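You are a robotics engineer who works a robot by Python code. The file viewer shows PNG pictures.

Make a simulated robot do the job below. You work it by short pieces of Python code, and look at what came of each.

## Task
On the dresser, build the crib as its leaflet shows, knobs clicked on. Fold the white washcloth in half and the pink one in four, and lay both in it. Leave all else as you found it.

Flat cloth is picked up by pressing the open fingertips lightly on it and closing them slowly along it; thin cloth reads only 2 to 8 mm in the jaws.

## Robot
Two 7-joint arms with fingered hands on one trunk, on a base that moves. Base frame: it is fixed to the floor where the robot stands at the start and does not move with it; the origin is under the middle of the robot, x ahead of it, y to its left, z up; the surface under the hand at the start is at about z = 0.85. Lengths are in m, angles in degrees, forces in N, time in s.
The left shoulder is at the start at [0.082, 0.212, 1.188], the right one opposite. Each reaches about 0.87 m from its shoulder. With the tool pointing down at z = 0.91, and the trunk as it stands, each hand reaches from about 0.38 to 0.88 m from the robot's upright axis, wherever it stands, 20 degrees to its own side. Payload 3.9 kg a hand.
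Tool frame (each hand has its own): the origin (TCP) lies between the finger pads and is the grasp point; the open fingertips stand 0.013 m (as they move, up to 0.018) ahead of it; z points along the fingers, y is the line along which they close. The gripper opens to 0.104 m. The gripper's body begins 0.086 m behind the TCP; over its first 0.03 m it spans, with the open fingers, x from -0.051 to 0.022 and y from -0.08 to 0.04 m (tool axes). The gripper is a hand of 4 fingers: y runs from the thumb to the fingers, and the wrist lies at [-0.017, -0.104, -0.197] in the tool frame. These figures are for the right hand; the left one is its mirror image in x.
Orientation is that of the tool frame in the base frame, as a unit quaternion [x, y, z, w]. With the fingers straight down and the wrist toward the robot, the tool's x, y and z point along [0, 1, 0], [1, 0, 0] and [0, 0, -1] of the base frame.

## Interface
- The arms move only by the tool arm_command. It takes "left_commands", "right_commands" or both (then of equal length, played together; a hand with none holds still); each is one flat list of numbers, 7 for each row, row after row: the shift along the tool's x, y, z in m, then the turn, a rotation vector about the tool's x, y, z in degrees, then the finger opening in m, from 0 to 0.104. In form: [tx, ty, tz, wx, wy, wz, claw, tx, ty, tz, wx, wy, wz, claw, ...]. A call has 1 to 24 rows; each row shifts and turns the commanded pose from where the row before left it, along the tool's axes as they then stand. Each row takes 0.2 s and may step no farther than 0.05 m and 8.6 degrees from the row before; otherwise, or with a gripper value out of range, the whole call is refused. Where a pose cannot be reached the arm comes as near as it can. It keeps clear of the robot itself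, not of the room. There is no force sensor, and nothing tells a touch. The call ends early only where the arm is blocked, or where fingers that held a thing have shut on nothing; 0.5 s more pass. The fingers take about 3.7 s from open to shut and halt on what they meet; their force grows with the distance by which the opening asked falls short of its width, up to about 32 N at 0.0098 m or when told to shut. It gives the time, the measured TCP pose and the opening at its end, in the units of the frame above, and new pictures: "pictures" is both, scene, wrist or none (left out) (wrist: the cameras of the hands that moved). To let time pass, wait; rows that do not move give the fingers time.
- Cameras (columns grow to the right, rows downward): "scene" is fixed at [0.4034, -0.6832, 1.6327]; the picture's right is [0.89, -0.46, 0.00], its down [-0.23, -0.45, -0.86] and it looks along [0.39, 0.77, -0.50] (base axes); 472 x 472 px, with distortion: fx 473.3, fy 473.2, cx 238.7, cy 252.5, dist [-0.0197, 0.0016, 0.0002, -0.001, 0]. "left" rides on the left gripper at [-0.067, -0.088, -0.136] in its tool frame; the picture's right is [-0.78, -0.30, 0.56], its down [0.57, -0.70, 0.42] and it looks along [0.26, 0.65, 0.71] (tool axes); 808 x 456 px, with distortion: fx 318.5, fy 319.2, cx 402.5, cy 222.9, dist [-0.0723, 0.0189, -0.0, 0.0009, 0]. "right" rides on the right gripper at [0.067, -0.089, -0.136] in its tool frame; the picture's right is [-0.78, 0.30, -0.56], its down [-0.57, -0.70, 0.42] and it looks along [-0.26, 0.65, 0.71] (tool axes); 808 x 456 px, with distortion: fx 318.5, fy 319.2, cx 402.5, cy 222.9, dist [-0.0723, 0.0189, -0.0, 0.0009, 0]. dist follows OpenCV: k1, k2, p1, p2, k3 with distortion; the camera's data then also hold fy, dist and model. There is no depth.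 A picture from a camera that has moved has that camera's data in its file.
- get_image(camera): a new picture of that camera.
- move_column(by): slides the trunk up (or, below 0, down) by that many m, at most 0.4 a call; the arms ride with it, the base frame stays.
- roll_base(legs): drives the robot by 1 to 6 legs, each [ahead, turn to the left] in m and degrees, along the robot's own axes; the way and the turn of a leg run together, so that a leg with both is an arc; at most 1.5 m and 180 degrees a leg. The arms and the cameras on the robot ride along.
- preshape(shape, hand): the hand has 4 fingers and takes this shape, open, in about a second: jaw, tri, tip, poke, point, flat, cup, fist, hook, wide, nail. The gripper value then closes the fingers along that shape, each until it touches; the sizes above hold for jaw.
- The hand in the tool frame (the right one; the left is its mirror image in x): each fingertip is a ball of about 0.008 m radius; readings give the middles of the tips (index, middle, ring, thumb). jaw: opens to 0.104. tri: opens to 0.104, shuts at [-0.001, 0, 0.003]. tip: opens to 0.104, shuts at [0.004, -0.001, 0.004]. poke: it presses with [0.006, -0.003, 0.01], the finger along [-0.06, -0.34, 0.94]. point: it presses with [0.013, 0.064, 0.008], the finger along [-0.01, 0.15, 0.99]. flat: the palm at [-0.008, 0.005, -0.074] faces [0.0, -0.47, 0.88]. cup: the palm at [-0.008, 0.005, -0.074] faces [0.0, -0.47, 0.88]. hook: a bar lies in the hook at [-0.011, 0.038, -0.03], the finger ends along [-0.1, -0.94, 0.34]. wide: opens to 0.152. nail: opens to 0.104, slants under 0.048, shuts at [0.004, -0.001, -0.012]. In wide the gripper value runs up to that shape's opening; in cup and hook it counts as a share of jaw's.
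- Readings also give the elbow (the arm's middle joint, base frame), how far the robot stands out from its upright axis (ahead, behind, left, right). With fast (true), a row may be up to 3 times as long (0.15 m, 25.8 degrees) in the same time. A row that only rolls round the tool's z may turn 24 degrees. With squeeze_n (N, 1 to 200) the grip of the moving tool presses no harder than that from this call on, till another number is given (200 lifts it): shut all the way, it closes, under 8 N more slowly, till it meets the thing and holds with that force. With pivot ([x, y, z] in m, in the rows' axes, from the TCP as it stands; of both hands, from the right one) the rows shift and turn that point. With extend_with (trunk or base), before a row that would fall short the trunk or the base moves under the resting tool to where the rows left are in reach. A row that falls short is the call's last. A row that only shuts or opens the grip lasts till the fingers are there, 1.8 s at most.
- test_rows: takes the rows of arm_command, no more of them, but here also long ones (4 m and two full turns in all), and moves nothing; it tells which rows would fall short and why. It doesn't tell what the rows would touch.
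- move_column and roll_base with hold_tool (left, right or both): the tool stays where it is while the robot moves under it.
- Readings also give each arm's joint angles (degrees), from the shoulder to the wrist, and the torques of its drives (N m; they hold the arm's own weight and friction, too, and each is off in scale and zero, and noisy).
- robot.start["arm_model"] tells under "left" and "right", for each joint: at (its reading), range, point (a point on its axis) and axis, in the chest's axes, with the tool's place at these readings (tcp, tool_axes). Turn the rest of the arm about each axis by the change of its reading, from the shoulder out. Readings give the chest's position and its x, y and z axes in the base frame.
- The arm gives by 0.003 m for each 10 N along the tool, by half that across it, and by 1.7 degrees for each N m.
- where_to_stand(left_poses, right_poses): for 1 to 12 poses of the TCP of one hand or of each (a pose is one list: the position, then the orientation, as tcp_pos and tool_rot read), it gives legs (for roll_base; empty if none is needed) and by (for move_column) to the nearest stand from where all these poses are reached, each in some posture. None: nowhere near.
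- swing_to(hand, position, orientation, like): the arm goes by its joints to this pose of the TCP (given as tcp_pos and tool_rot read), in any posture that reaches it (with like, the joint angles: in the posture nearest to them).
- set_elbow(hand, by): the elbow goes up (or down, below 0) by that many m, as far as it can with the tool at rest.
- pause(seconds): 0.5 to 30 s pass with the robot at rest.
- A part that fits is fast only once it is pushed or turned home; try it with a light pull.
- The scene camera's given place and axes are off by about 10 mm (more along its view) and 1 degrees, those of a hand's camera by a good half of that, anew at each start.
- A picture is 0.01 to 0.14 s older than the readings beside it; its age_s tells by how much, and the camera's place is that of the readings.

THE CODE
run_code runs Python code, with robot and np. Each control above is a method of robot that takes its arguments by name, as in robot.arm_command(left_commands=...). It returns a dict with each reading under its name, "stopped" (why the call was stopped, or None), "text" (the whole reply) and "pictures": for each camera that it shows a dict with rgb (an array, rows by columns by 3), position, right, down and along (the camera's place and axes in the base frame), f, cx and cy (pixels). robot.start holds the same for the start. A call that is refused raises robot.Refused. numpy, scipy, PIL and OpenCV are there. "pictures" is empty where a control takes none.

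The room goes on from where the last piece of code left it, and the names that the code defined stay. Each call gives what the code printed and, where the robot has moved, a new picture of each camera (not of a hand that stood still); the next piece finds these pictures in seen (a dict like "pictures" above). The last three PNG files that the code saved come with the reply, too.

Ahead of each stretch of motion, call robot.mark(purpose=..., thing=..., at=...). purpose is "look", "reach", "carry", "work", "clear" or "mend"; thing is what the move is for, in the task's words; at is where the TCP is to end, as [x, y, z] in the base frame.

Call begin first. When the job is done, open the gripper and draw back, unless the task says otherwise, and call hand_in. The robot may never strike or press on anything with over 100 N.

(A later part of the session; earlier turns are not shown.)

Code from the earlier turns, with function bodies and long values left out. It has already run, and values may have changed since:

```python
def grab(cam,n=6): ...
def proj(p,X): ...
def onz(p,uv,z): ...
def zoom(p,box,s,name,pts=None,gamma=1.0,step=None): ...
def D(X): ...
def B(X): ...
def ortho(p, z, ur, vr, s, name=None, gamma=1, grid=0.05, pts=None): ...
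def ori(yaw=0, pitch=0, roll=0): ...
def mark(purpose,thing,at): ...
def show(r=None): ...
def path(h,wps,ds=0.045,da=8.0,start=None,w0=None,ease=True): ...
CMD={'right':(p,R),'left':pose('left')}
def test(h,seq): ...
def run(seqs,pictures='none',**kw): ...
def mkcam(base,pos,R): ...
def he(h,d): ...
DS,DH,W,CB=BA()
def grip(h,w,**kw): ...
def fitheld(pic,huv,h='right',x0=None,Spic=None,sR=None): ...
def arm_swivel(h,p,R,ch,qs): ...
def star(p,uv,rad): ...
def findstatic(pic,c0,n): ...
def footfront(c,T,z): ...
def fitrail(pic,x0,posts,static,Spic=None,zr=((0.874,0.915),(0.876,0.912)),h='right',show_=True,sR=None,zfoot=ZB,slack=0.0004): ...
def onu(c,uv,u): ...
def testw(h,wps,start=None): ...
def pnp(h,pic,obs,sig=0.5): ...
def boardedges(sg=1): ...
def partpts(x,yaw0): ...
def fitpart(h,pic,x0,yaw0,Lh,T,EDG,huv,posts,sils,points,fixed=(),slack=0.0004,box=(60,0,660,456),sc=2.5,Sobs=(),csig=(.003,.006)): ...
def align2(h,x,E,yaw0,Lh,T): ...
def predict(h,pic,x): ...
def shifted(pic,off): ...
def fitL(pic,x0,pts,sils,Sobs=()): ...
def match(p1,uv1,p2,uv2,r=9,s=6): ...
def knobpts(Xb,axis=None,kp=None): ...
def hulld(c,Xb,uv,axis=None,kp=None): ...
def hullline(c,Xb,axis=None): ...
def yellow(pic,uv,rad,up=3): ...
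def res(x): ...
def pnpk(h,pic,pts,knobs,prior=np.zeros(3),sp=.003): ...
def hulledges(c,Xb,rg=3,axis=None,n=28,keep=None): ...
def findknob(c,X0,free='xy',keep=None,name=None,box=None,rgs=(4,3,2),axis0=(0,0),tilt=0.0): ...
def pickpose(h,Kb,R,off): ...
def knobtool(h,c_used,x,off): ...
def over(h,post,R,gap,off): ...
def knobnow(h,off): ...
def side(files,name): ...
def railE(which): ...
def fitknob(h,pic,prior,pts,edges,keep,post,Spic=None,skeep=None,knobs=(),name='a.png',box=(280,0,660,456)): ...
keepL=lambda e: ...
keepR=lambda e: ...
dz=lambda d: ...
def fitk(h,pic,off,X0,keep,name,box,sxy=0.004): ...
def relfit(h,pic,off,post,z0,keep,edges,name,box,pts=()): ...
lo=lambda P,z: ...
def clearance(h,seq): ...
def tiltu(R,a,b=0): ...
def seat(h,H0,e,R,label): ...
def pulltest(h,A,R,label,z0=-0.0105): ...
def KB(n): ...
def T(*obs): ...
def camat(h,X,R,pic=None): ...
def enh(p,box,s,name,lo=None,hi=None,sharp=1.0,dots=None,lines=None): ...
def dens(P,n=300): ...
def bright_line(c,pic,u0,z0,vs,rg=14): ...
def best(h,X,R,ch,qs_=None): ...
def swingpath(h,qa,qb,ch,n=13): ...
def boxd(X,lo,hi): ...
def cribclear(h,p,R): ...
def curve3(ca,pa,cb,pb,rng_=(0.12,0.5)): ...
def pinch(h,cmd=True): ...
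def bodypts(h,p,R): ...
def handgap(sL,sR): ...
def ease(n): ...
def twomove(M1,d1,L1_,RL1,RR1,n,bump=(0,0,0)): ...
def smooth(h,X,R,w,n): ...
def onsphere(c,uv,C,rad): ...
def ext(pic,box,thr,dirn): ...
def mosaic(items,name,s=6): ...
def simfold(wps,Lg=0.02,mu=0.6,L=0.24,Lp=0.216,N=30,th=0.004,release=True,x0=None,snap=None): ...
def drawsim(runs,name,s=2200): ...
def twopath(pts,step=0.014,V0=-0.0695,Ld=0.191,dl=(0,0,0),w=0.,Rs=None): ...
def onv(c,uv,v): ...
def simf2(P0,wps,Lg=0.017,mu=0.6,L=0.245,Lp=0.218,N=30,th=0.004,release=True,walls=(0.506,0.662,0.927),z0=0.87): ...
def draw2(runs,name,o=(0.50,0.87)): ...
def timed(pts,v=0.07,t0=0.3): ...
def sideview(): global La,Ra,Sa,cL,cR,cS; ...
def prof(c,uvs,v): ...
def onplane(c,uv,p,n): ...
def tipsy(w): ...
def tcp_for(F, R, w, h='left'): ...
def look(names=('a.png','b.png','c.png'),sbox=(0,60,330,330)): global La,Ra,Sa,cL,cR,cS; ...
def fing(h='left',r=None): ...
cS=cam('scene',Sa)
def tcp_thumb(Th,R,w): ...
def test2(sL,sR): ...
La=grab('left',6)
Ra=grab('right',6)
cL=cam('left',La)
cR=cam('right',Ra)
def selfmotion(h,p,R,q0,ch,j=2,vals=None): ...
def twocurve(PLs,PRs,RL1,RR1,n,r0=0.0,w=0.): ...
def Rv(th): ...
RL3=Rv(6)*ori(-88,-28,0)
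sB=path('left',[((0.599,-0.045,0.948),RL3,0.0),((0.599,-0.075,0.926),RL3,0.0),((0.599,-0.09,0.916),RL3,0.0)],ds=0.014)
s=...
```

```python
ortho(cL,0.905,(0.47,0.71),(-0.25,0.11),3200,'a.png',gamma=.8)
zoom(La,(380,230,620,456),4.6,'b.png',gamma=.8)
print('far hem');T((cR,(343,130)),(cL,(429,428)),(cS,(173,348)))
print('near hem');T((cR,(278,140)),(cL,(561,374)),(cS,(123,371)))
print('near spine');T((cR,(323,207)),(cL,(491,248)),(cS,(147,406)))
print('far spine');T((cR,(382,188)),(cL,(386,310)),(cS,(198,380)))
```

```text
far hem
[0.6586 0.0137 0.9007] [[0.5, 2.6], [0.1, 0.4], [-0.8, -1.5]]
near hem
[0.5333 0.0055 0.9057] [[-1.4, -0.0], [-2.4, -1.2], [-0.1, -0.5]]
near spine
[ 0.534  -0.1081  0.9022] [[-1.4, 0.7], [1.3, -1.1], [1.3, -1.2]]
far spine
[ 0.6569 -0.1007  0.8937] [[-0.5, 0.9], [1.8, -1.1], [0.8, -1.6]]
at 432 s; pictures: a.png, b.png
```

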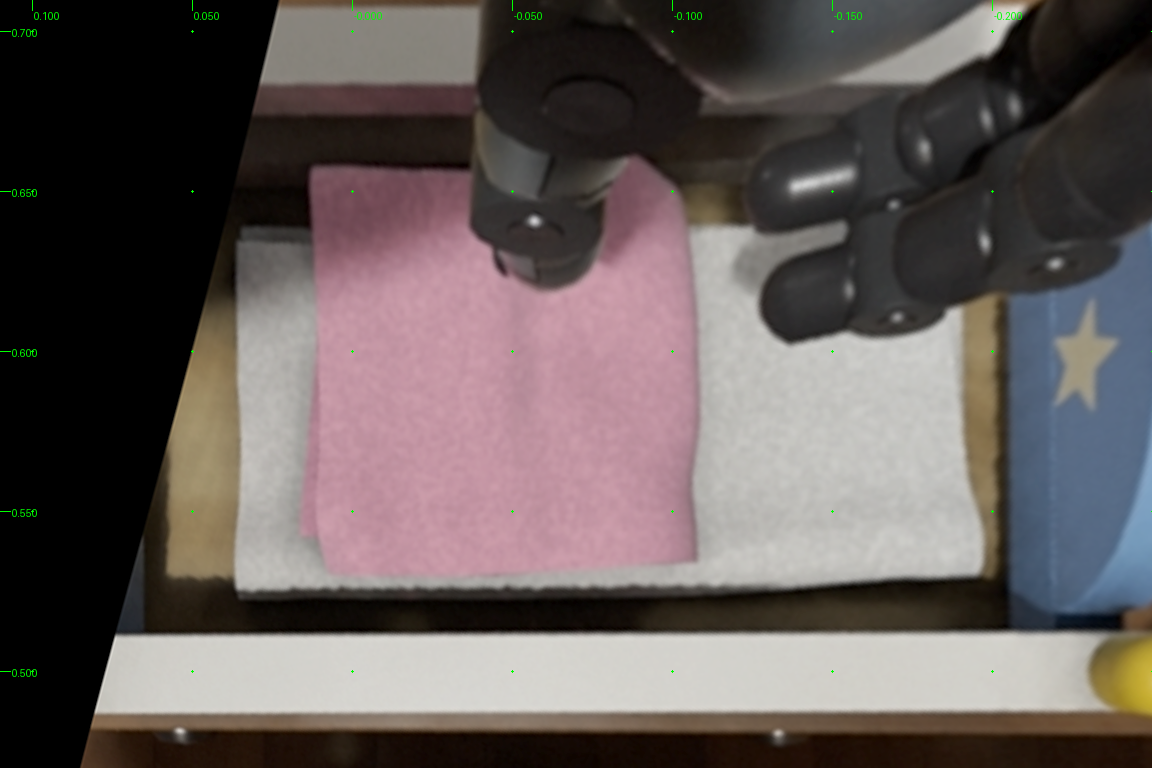

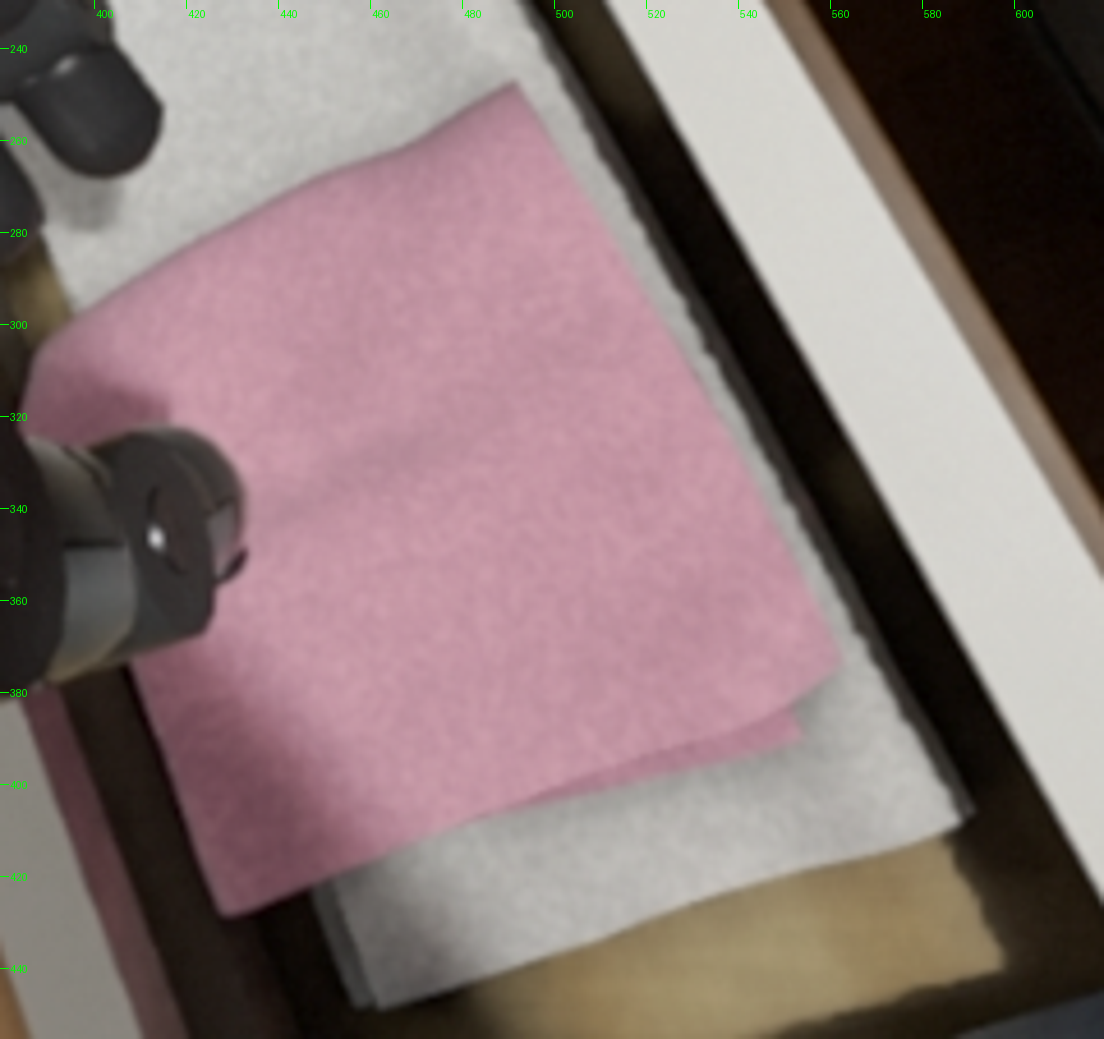

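```python
XE=(0.47,0.11,1.07); RE=ori(-62,5,0)
sL=path('left',[((0.535,0.01,1.07),ori(-74,-8,0),0.06),(XE,RE,0.09)],ds=0.03,da=5)
sR=[(CMD['right'][0],CMD['right'][1],w) for w in np.linspace(0.03,0.09,len(sL)+1)[1:]]
print(len(sL),test2(sL,sR),handgap(sL,sR),clearance('left',sL))
pc,Rc=he('left',DH['left']); p,R=sL[-1][0],sL[-1][1]
cP=mkcam(La,p+R.apply(pc),R*Rc); print(D(cP['position']).round(3))
print(proj(cP,B([[0.533,0.006,0.9],[0.658,0.013,0.89],[0.534,-0.108,0.9],[0.657,-0.1,0.89]])).round(0))
```

```text
8 every row is in reach 0.135 0.088
[0.367 0.16  1.192]
[[457. 260.]
 [378. 280.]
 [461. 182.]
 [392. 211.]]
at 432 s; pictures: scene
```

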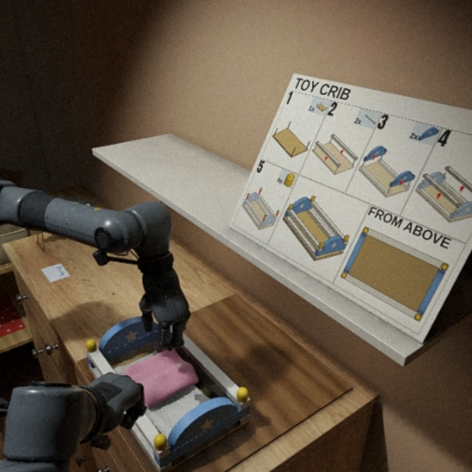

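```python
XE=(0.49,0.135,1.075); RE=ori(-62,5,0)
sL=path('left',[((0.54,0.02,1.07),ori(-74,-8,0),0.06),(XE,RE,0.09)],ds=0.03,da=5)
sR=[(CMD['right'][0],CMD['right'][1],w) for w in np.linspace(0.03,0.09,len(sL)+1)[1:]]
t=test2(sL,sR); print(t)
if 'every row' in t:
    mark('clear','pink washcloth',XE)
    r=run({'left':sL,'right':sR})
    look(sbox=(60,240,300,472))
    zoom(La,(340,120,540,330),5.2,'b.png',gamma=.75)
```

```text
every row is in reach
left at [0.4883 0.136  1.0741] err mm [-1.7  1.  -0.9] deg [ 0.03  0.03 -0.16] w 0.0903 q [11.2, 77.2, -29.2, 139.0, 72.8, -45.8, -6.8] elb [0.19 0.49 1.29] t 434.7
right at [ 0.4194 -0.2497  1.0609] err mm [-0.6  0.3  0.9] deg [-0.12  0.31 -0.28] w 0.0894 q [82.0, 119.1, -134.9, 138.9, -35.2, -1.7, 105.7] elb [ 0.1  -0.51  1.45] t 434.7
at 435 s; pictures: scene, right, left, a.png, c.png, b.png
```

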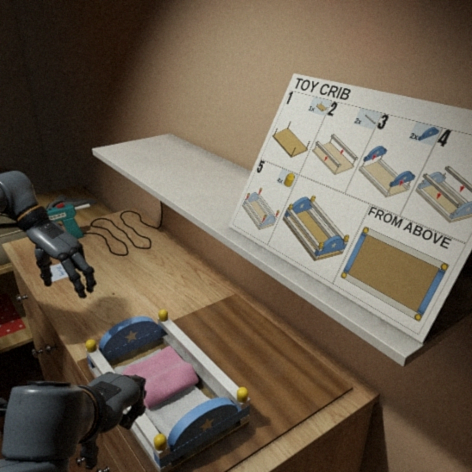

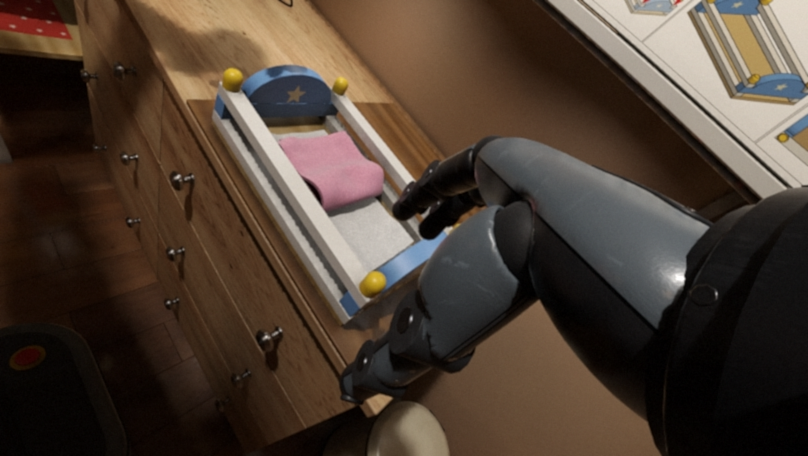

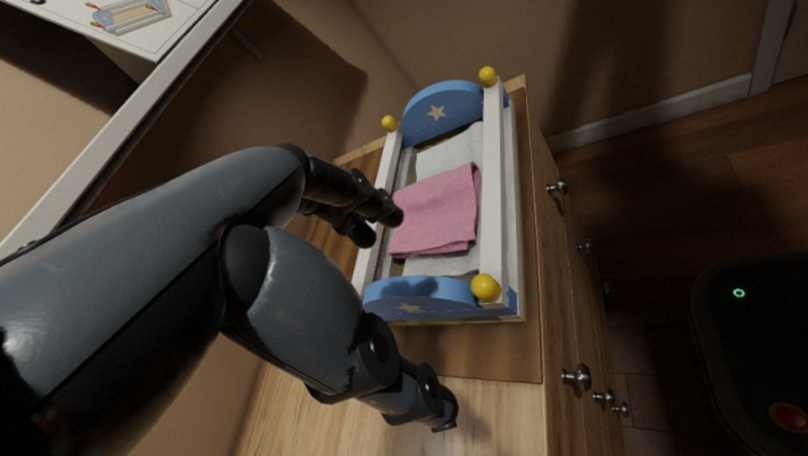

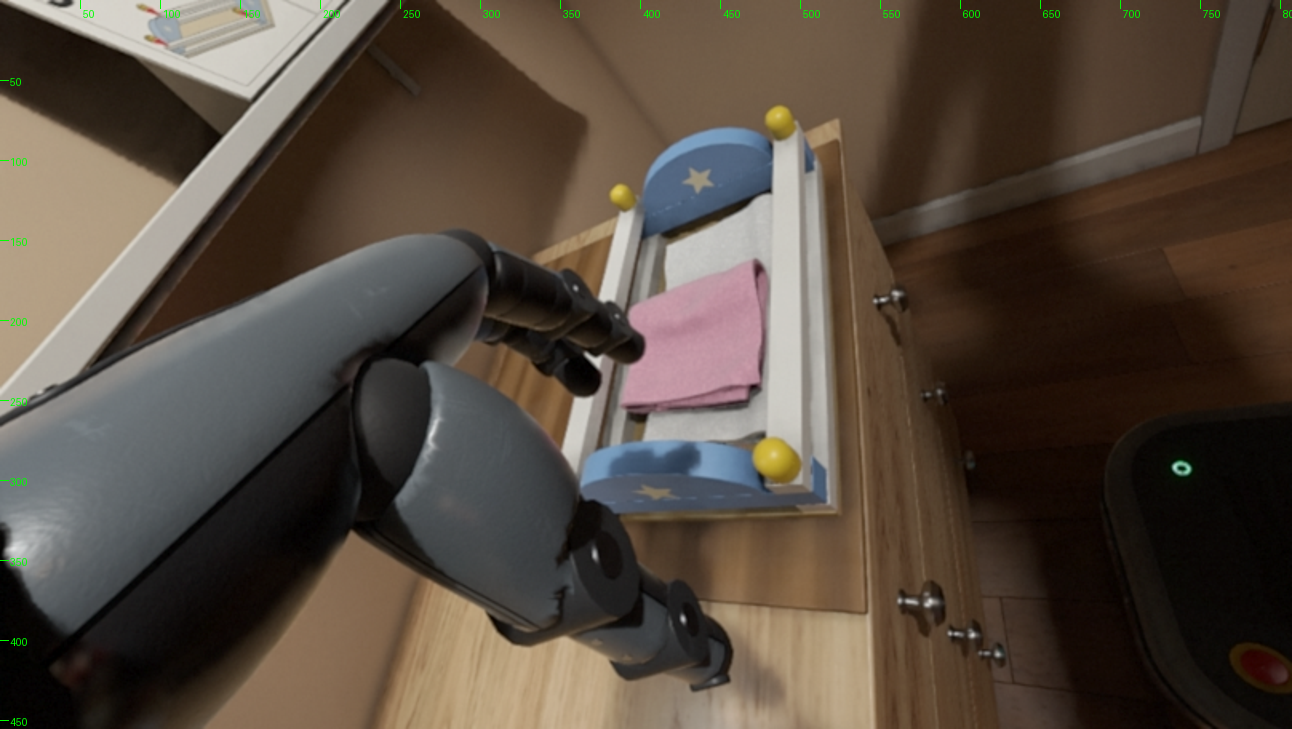

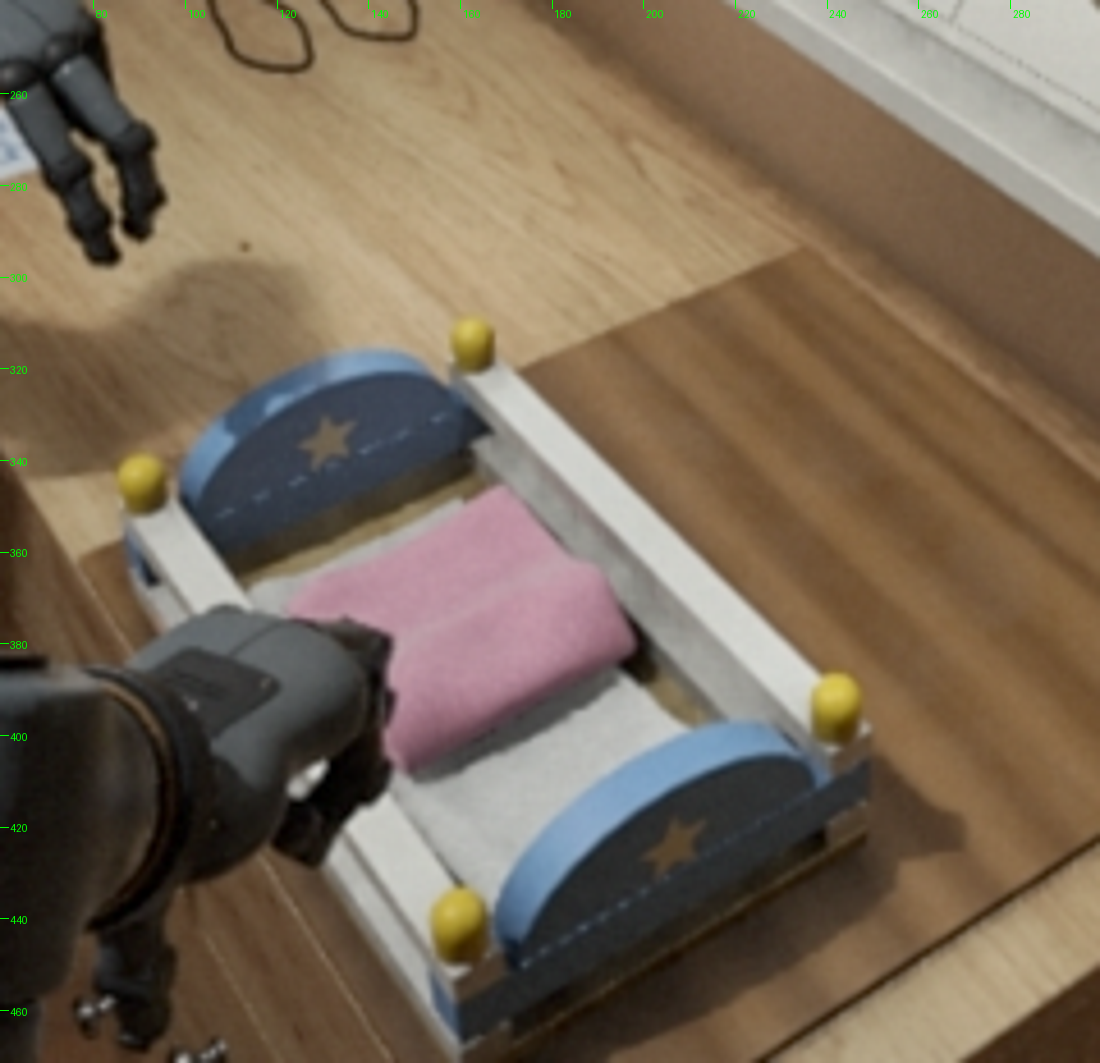

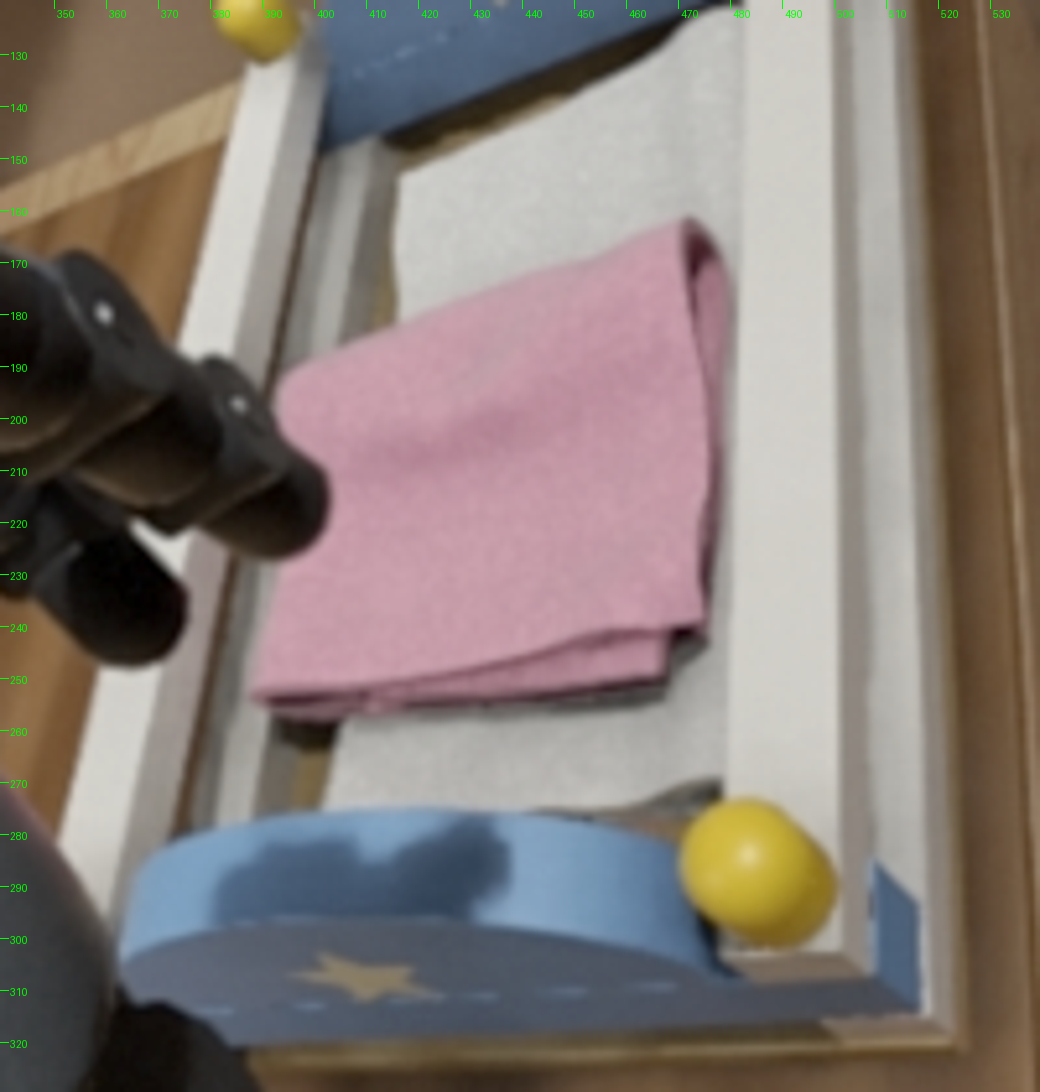

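```python
Lz=grab('left',12)
zoom(Lz,(380,215,490,275),10,'a.png',gamma=.6)
zoom(Lz,(445,150,500,260),10,'b.png',gamma=.6)
Sz=grab('scene',10)
zoom(Sz,(225,65,472,350),4.2,'c.png',gamma=.9)
```

```text
at 435 s; pictures: a.png, b.png, c.png
```

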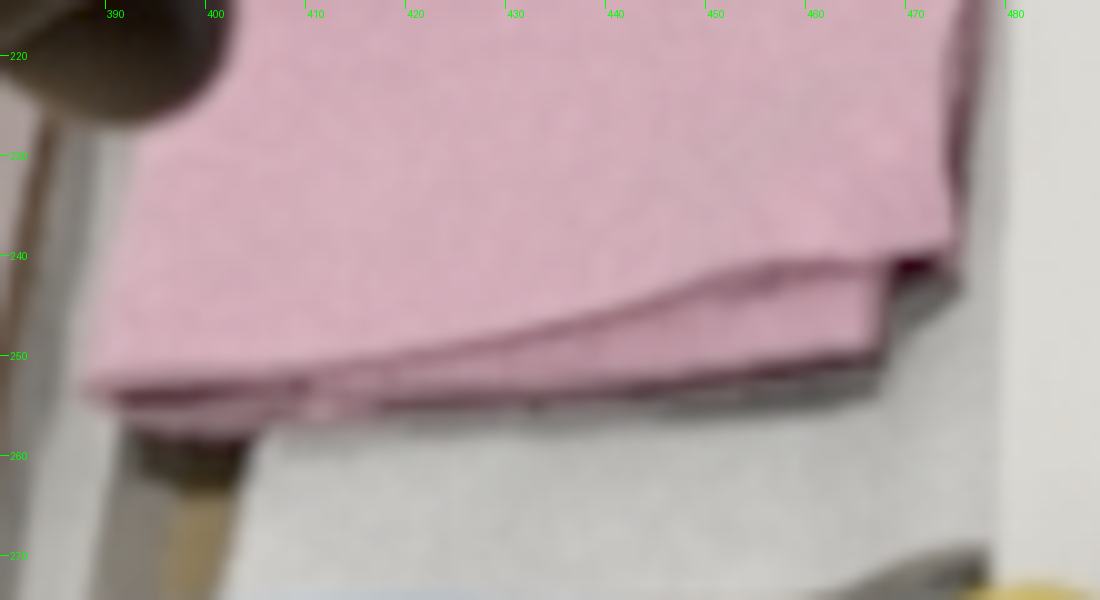

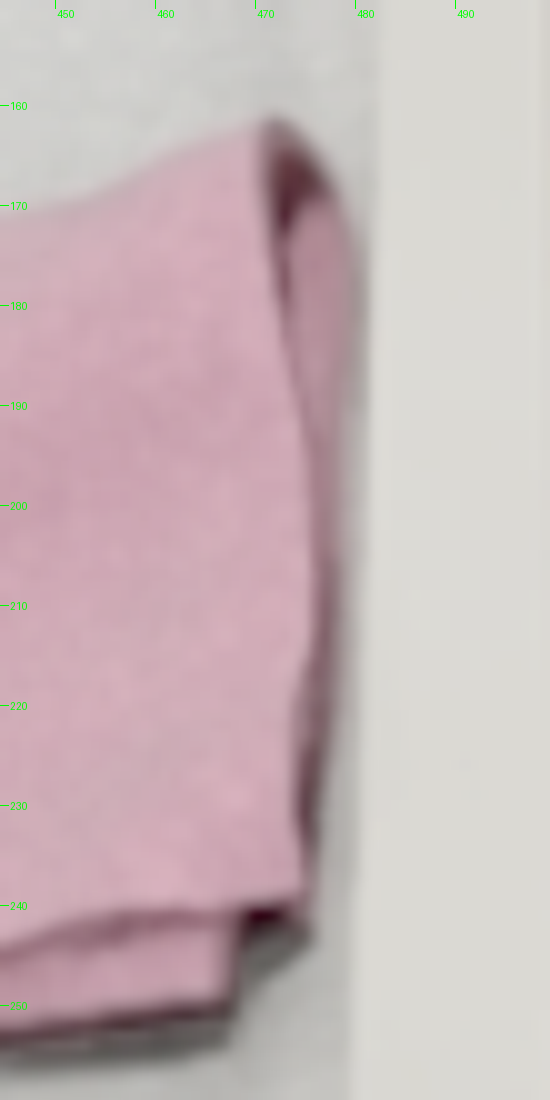

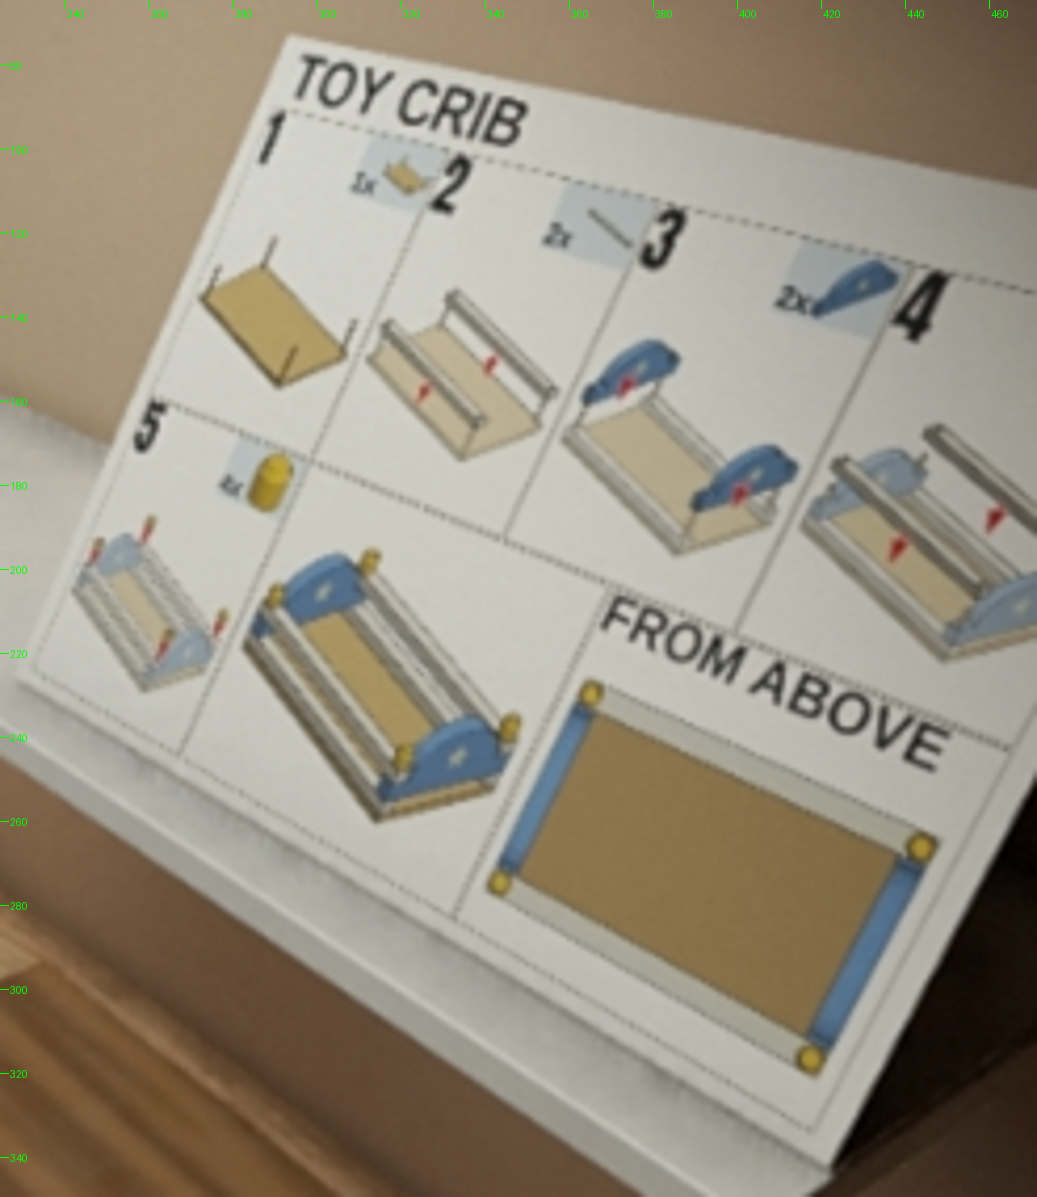

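```python
s0=robot.start['pictures']['scene']['rgb']
im=np.concatenate([s0,Sz['rgb']],1)
zoom(im,(0,0,944,472),1.6,'a.png',gamma=.7)
print('NL');T((cR,(232,78)),(cL,(486,287)),(cS,(90.5,344)))
print('NR');T((cR,(372,283)),(cL,(487,76)),(cS,(160,441)))
print('FL');T((cR,(339.5,85)),(cS,(162.5,314.5)))
print('FR');T((cL,(389,122)),(cS,(242,393.5)))
show()
```

```text
NL
[0.4983 0.0823 0.9429] [[-1.0, -0.7], [-1.1, -0.2], [0.2, 0.4]]
NR
[ 0.4991 -0.2253  0.9421] [[0.6, 0.6], [0.1, 0.3], [-0.3, -0.3]]
FL
[0.6756 0.0827 0.9413] [[-0.1, -0.4], [0.1, 0.2]]
FR
[ 0.6763 -0.2266  0.9434] [[-0.4, 0.0], [-0.2, 0.3]]
left [0.4883 0.136  1.0741] ypr [-6.216e+01 -4.960e+00 -1.000e-02] w 0.0903 q [11.2, 77.2, -29.2, 139.0, 72.8, -45.8, -6.8] elb [0.188 0.488 1.291]
right [ 0.4194 -0.2497  1.0609] ypr [31.71 -7.67  5.07] w 0.0894 q [82.0, 119.1, -134.9, 138.9, -35.2, -1.7, 105.7] elb [ 0.105 -0.507  1.448]
t 434.7 base [ 0.062 -0.012] -0.22 chest [ 0.057 -0.01   1.361] stopped None
at 435 s; pictures: a.png
```

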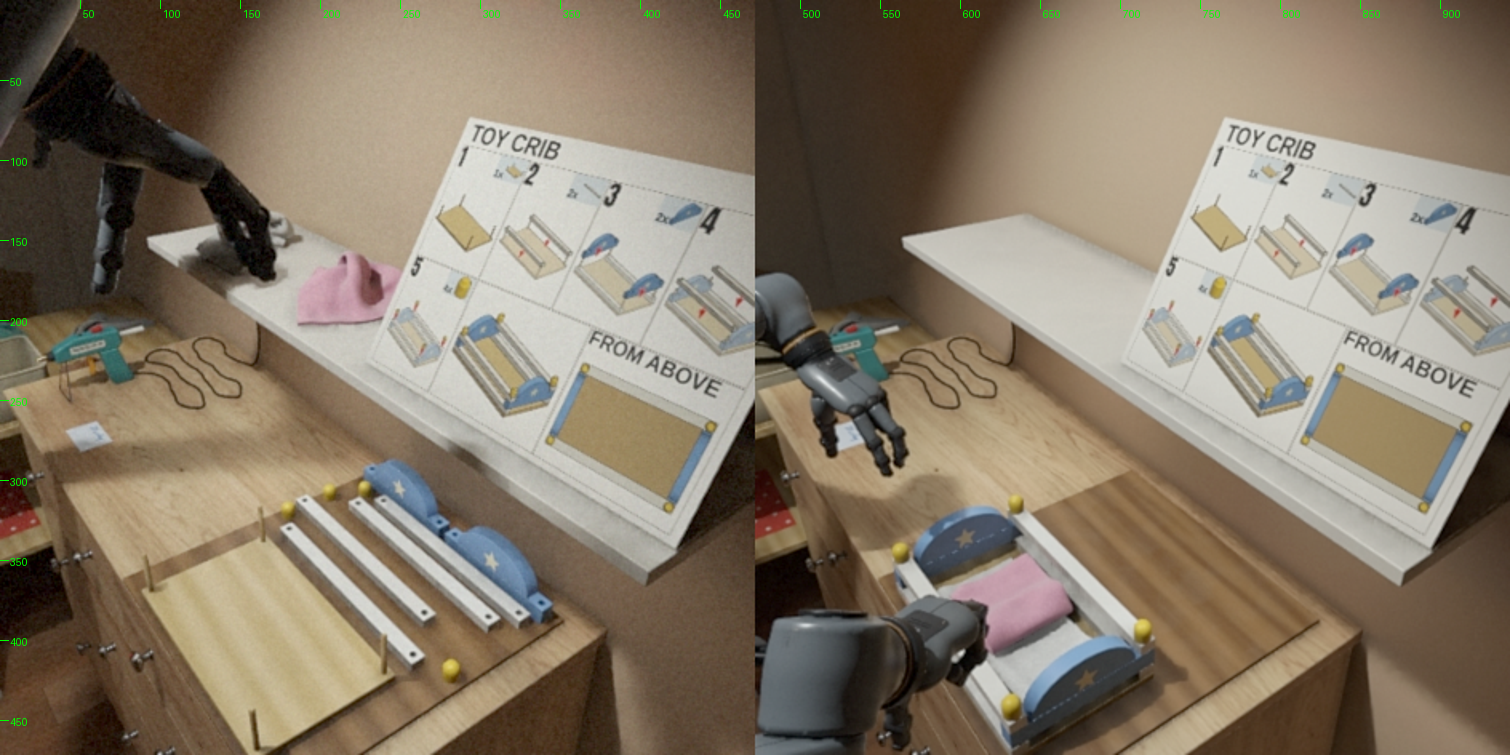

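Request:
hand_in()

```text
Handed in.
```

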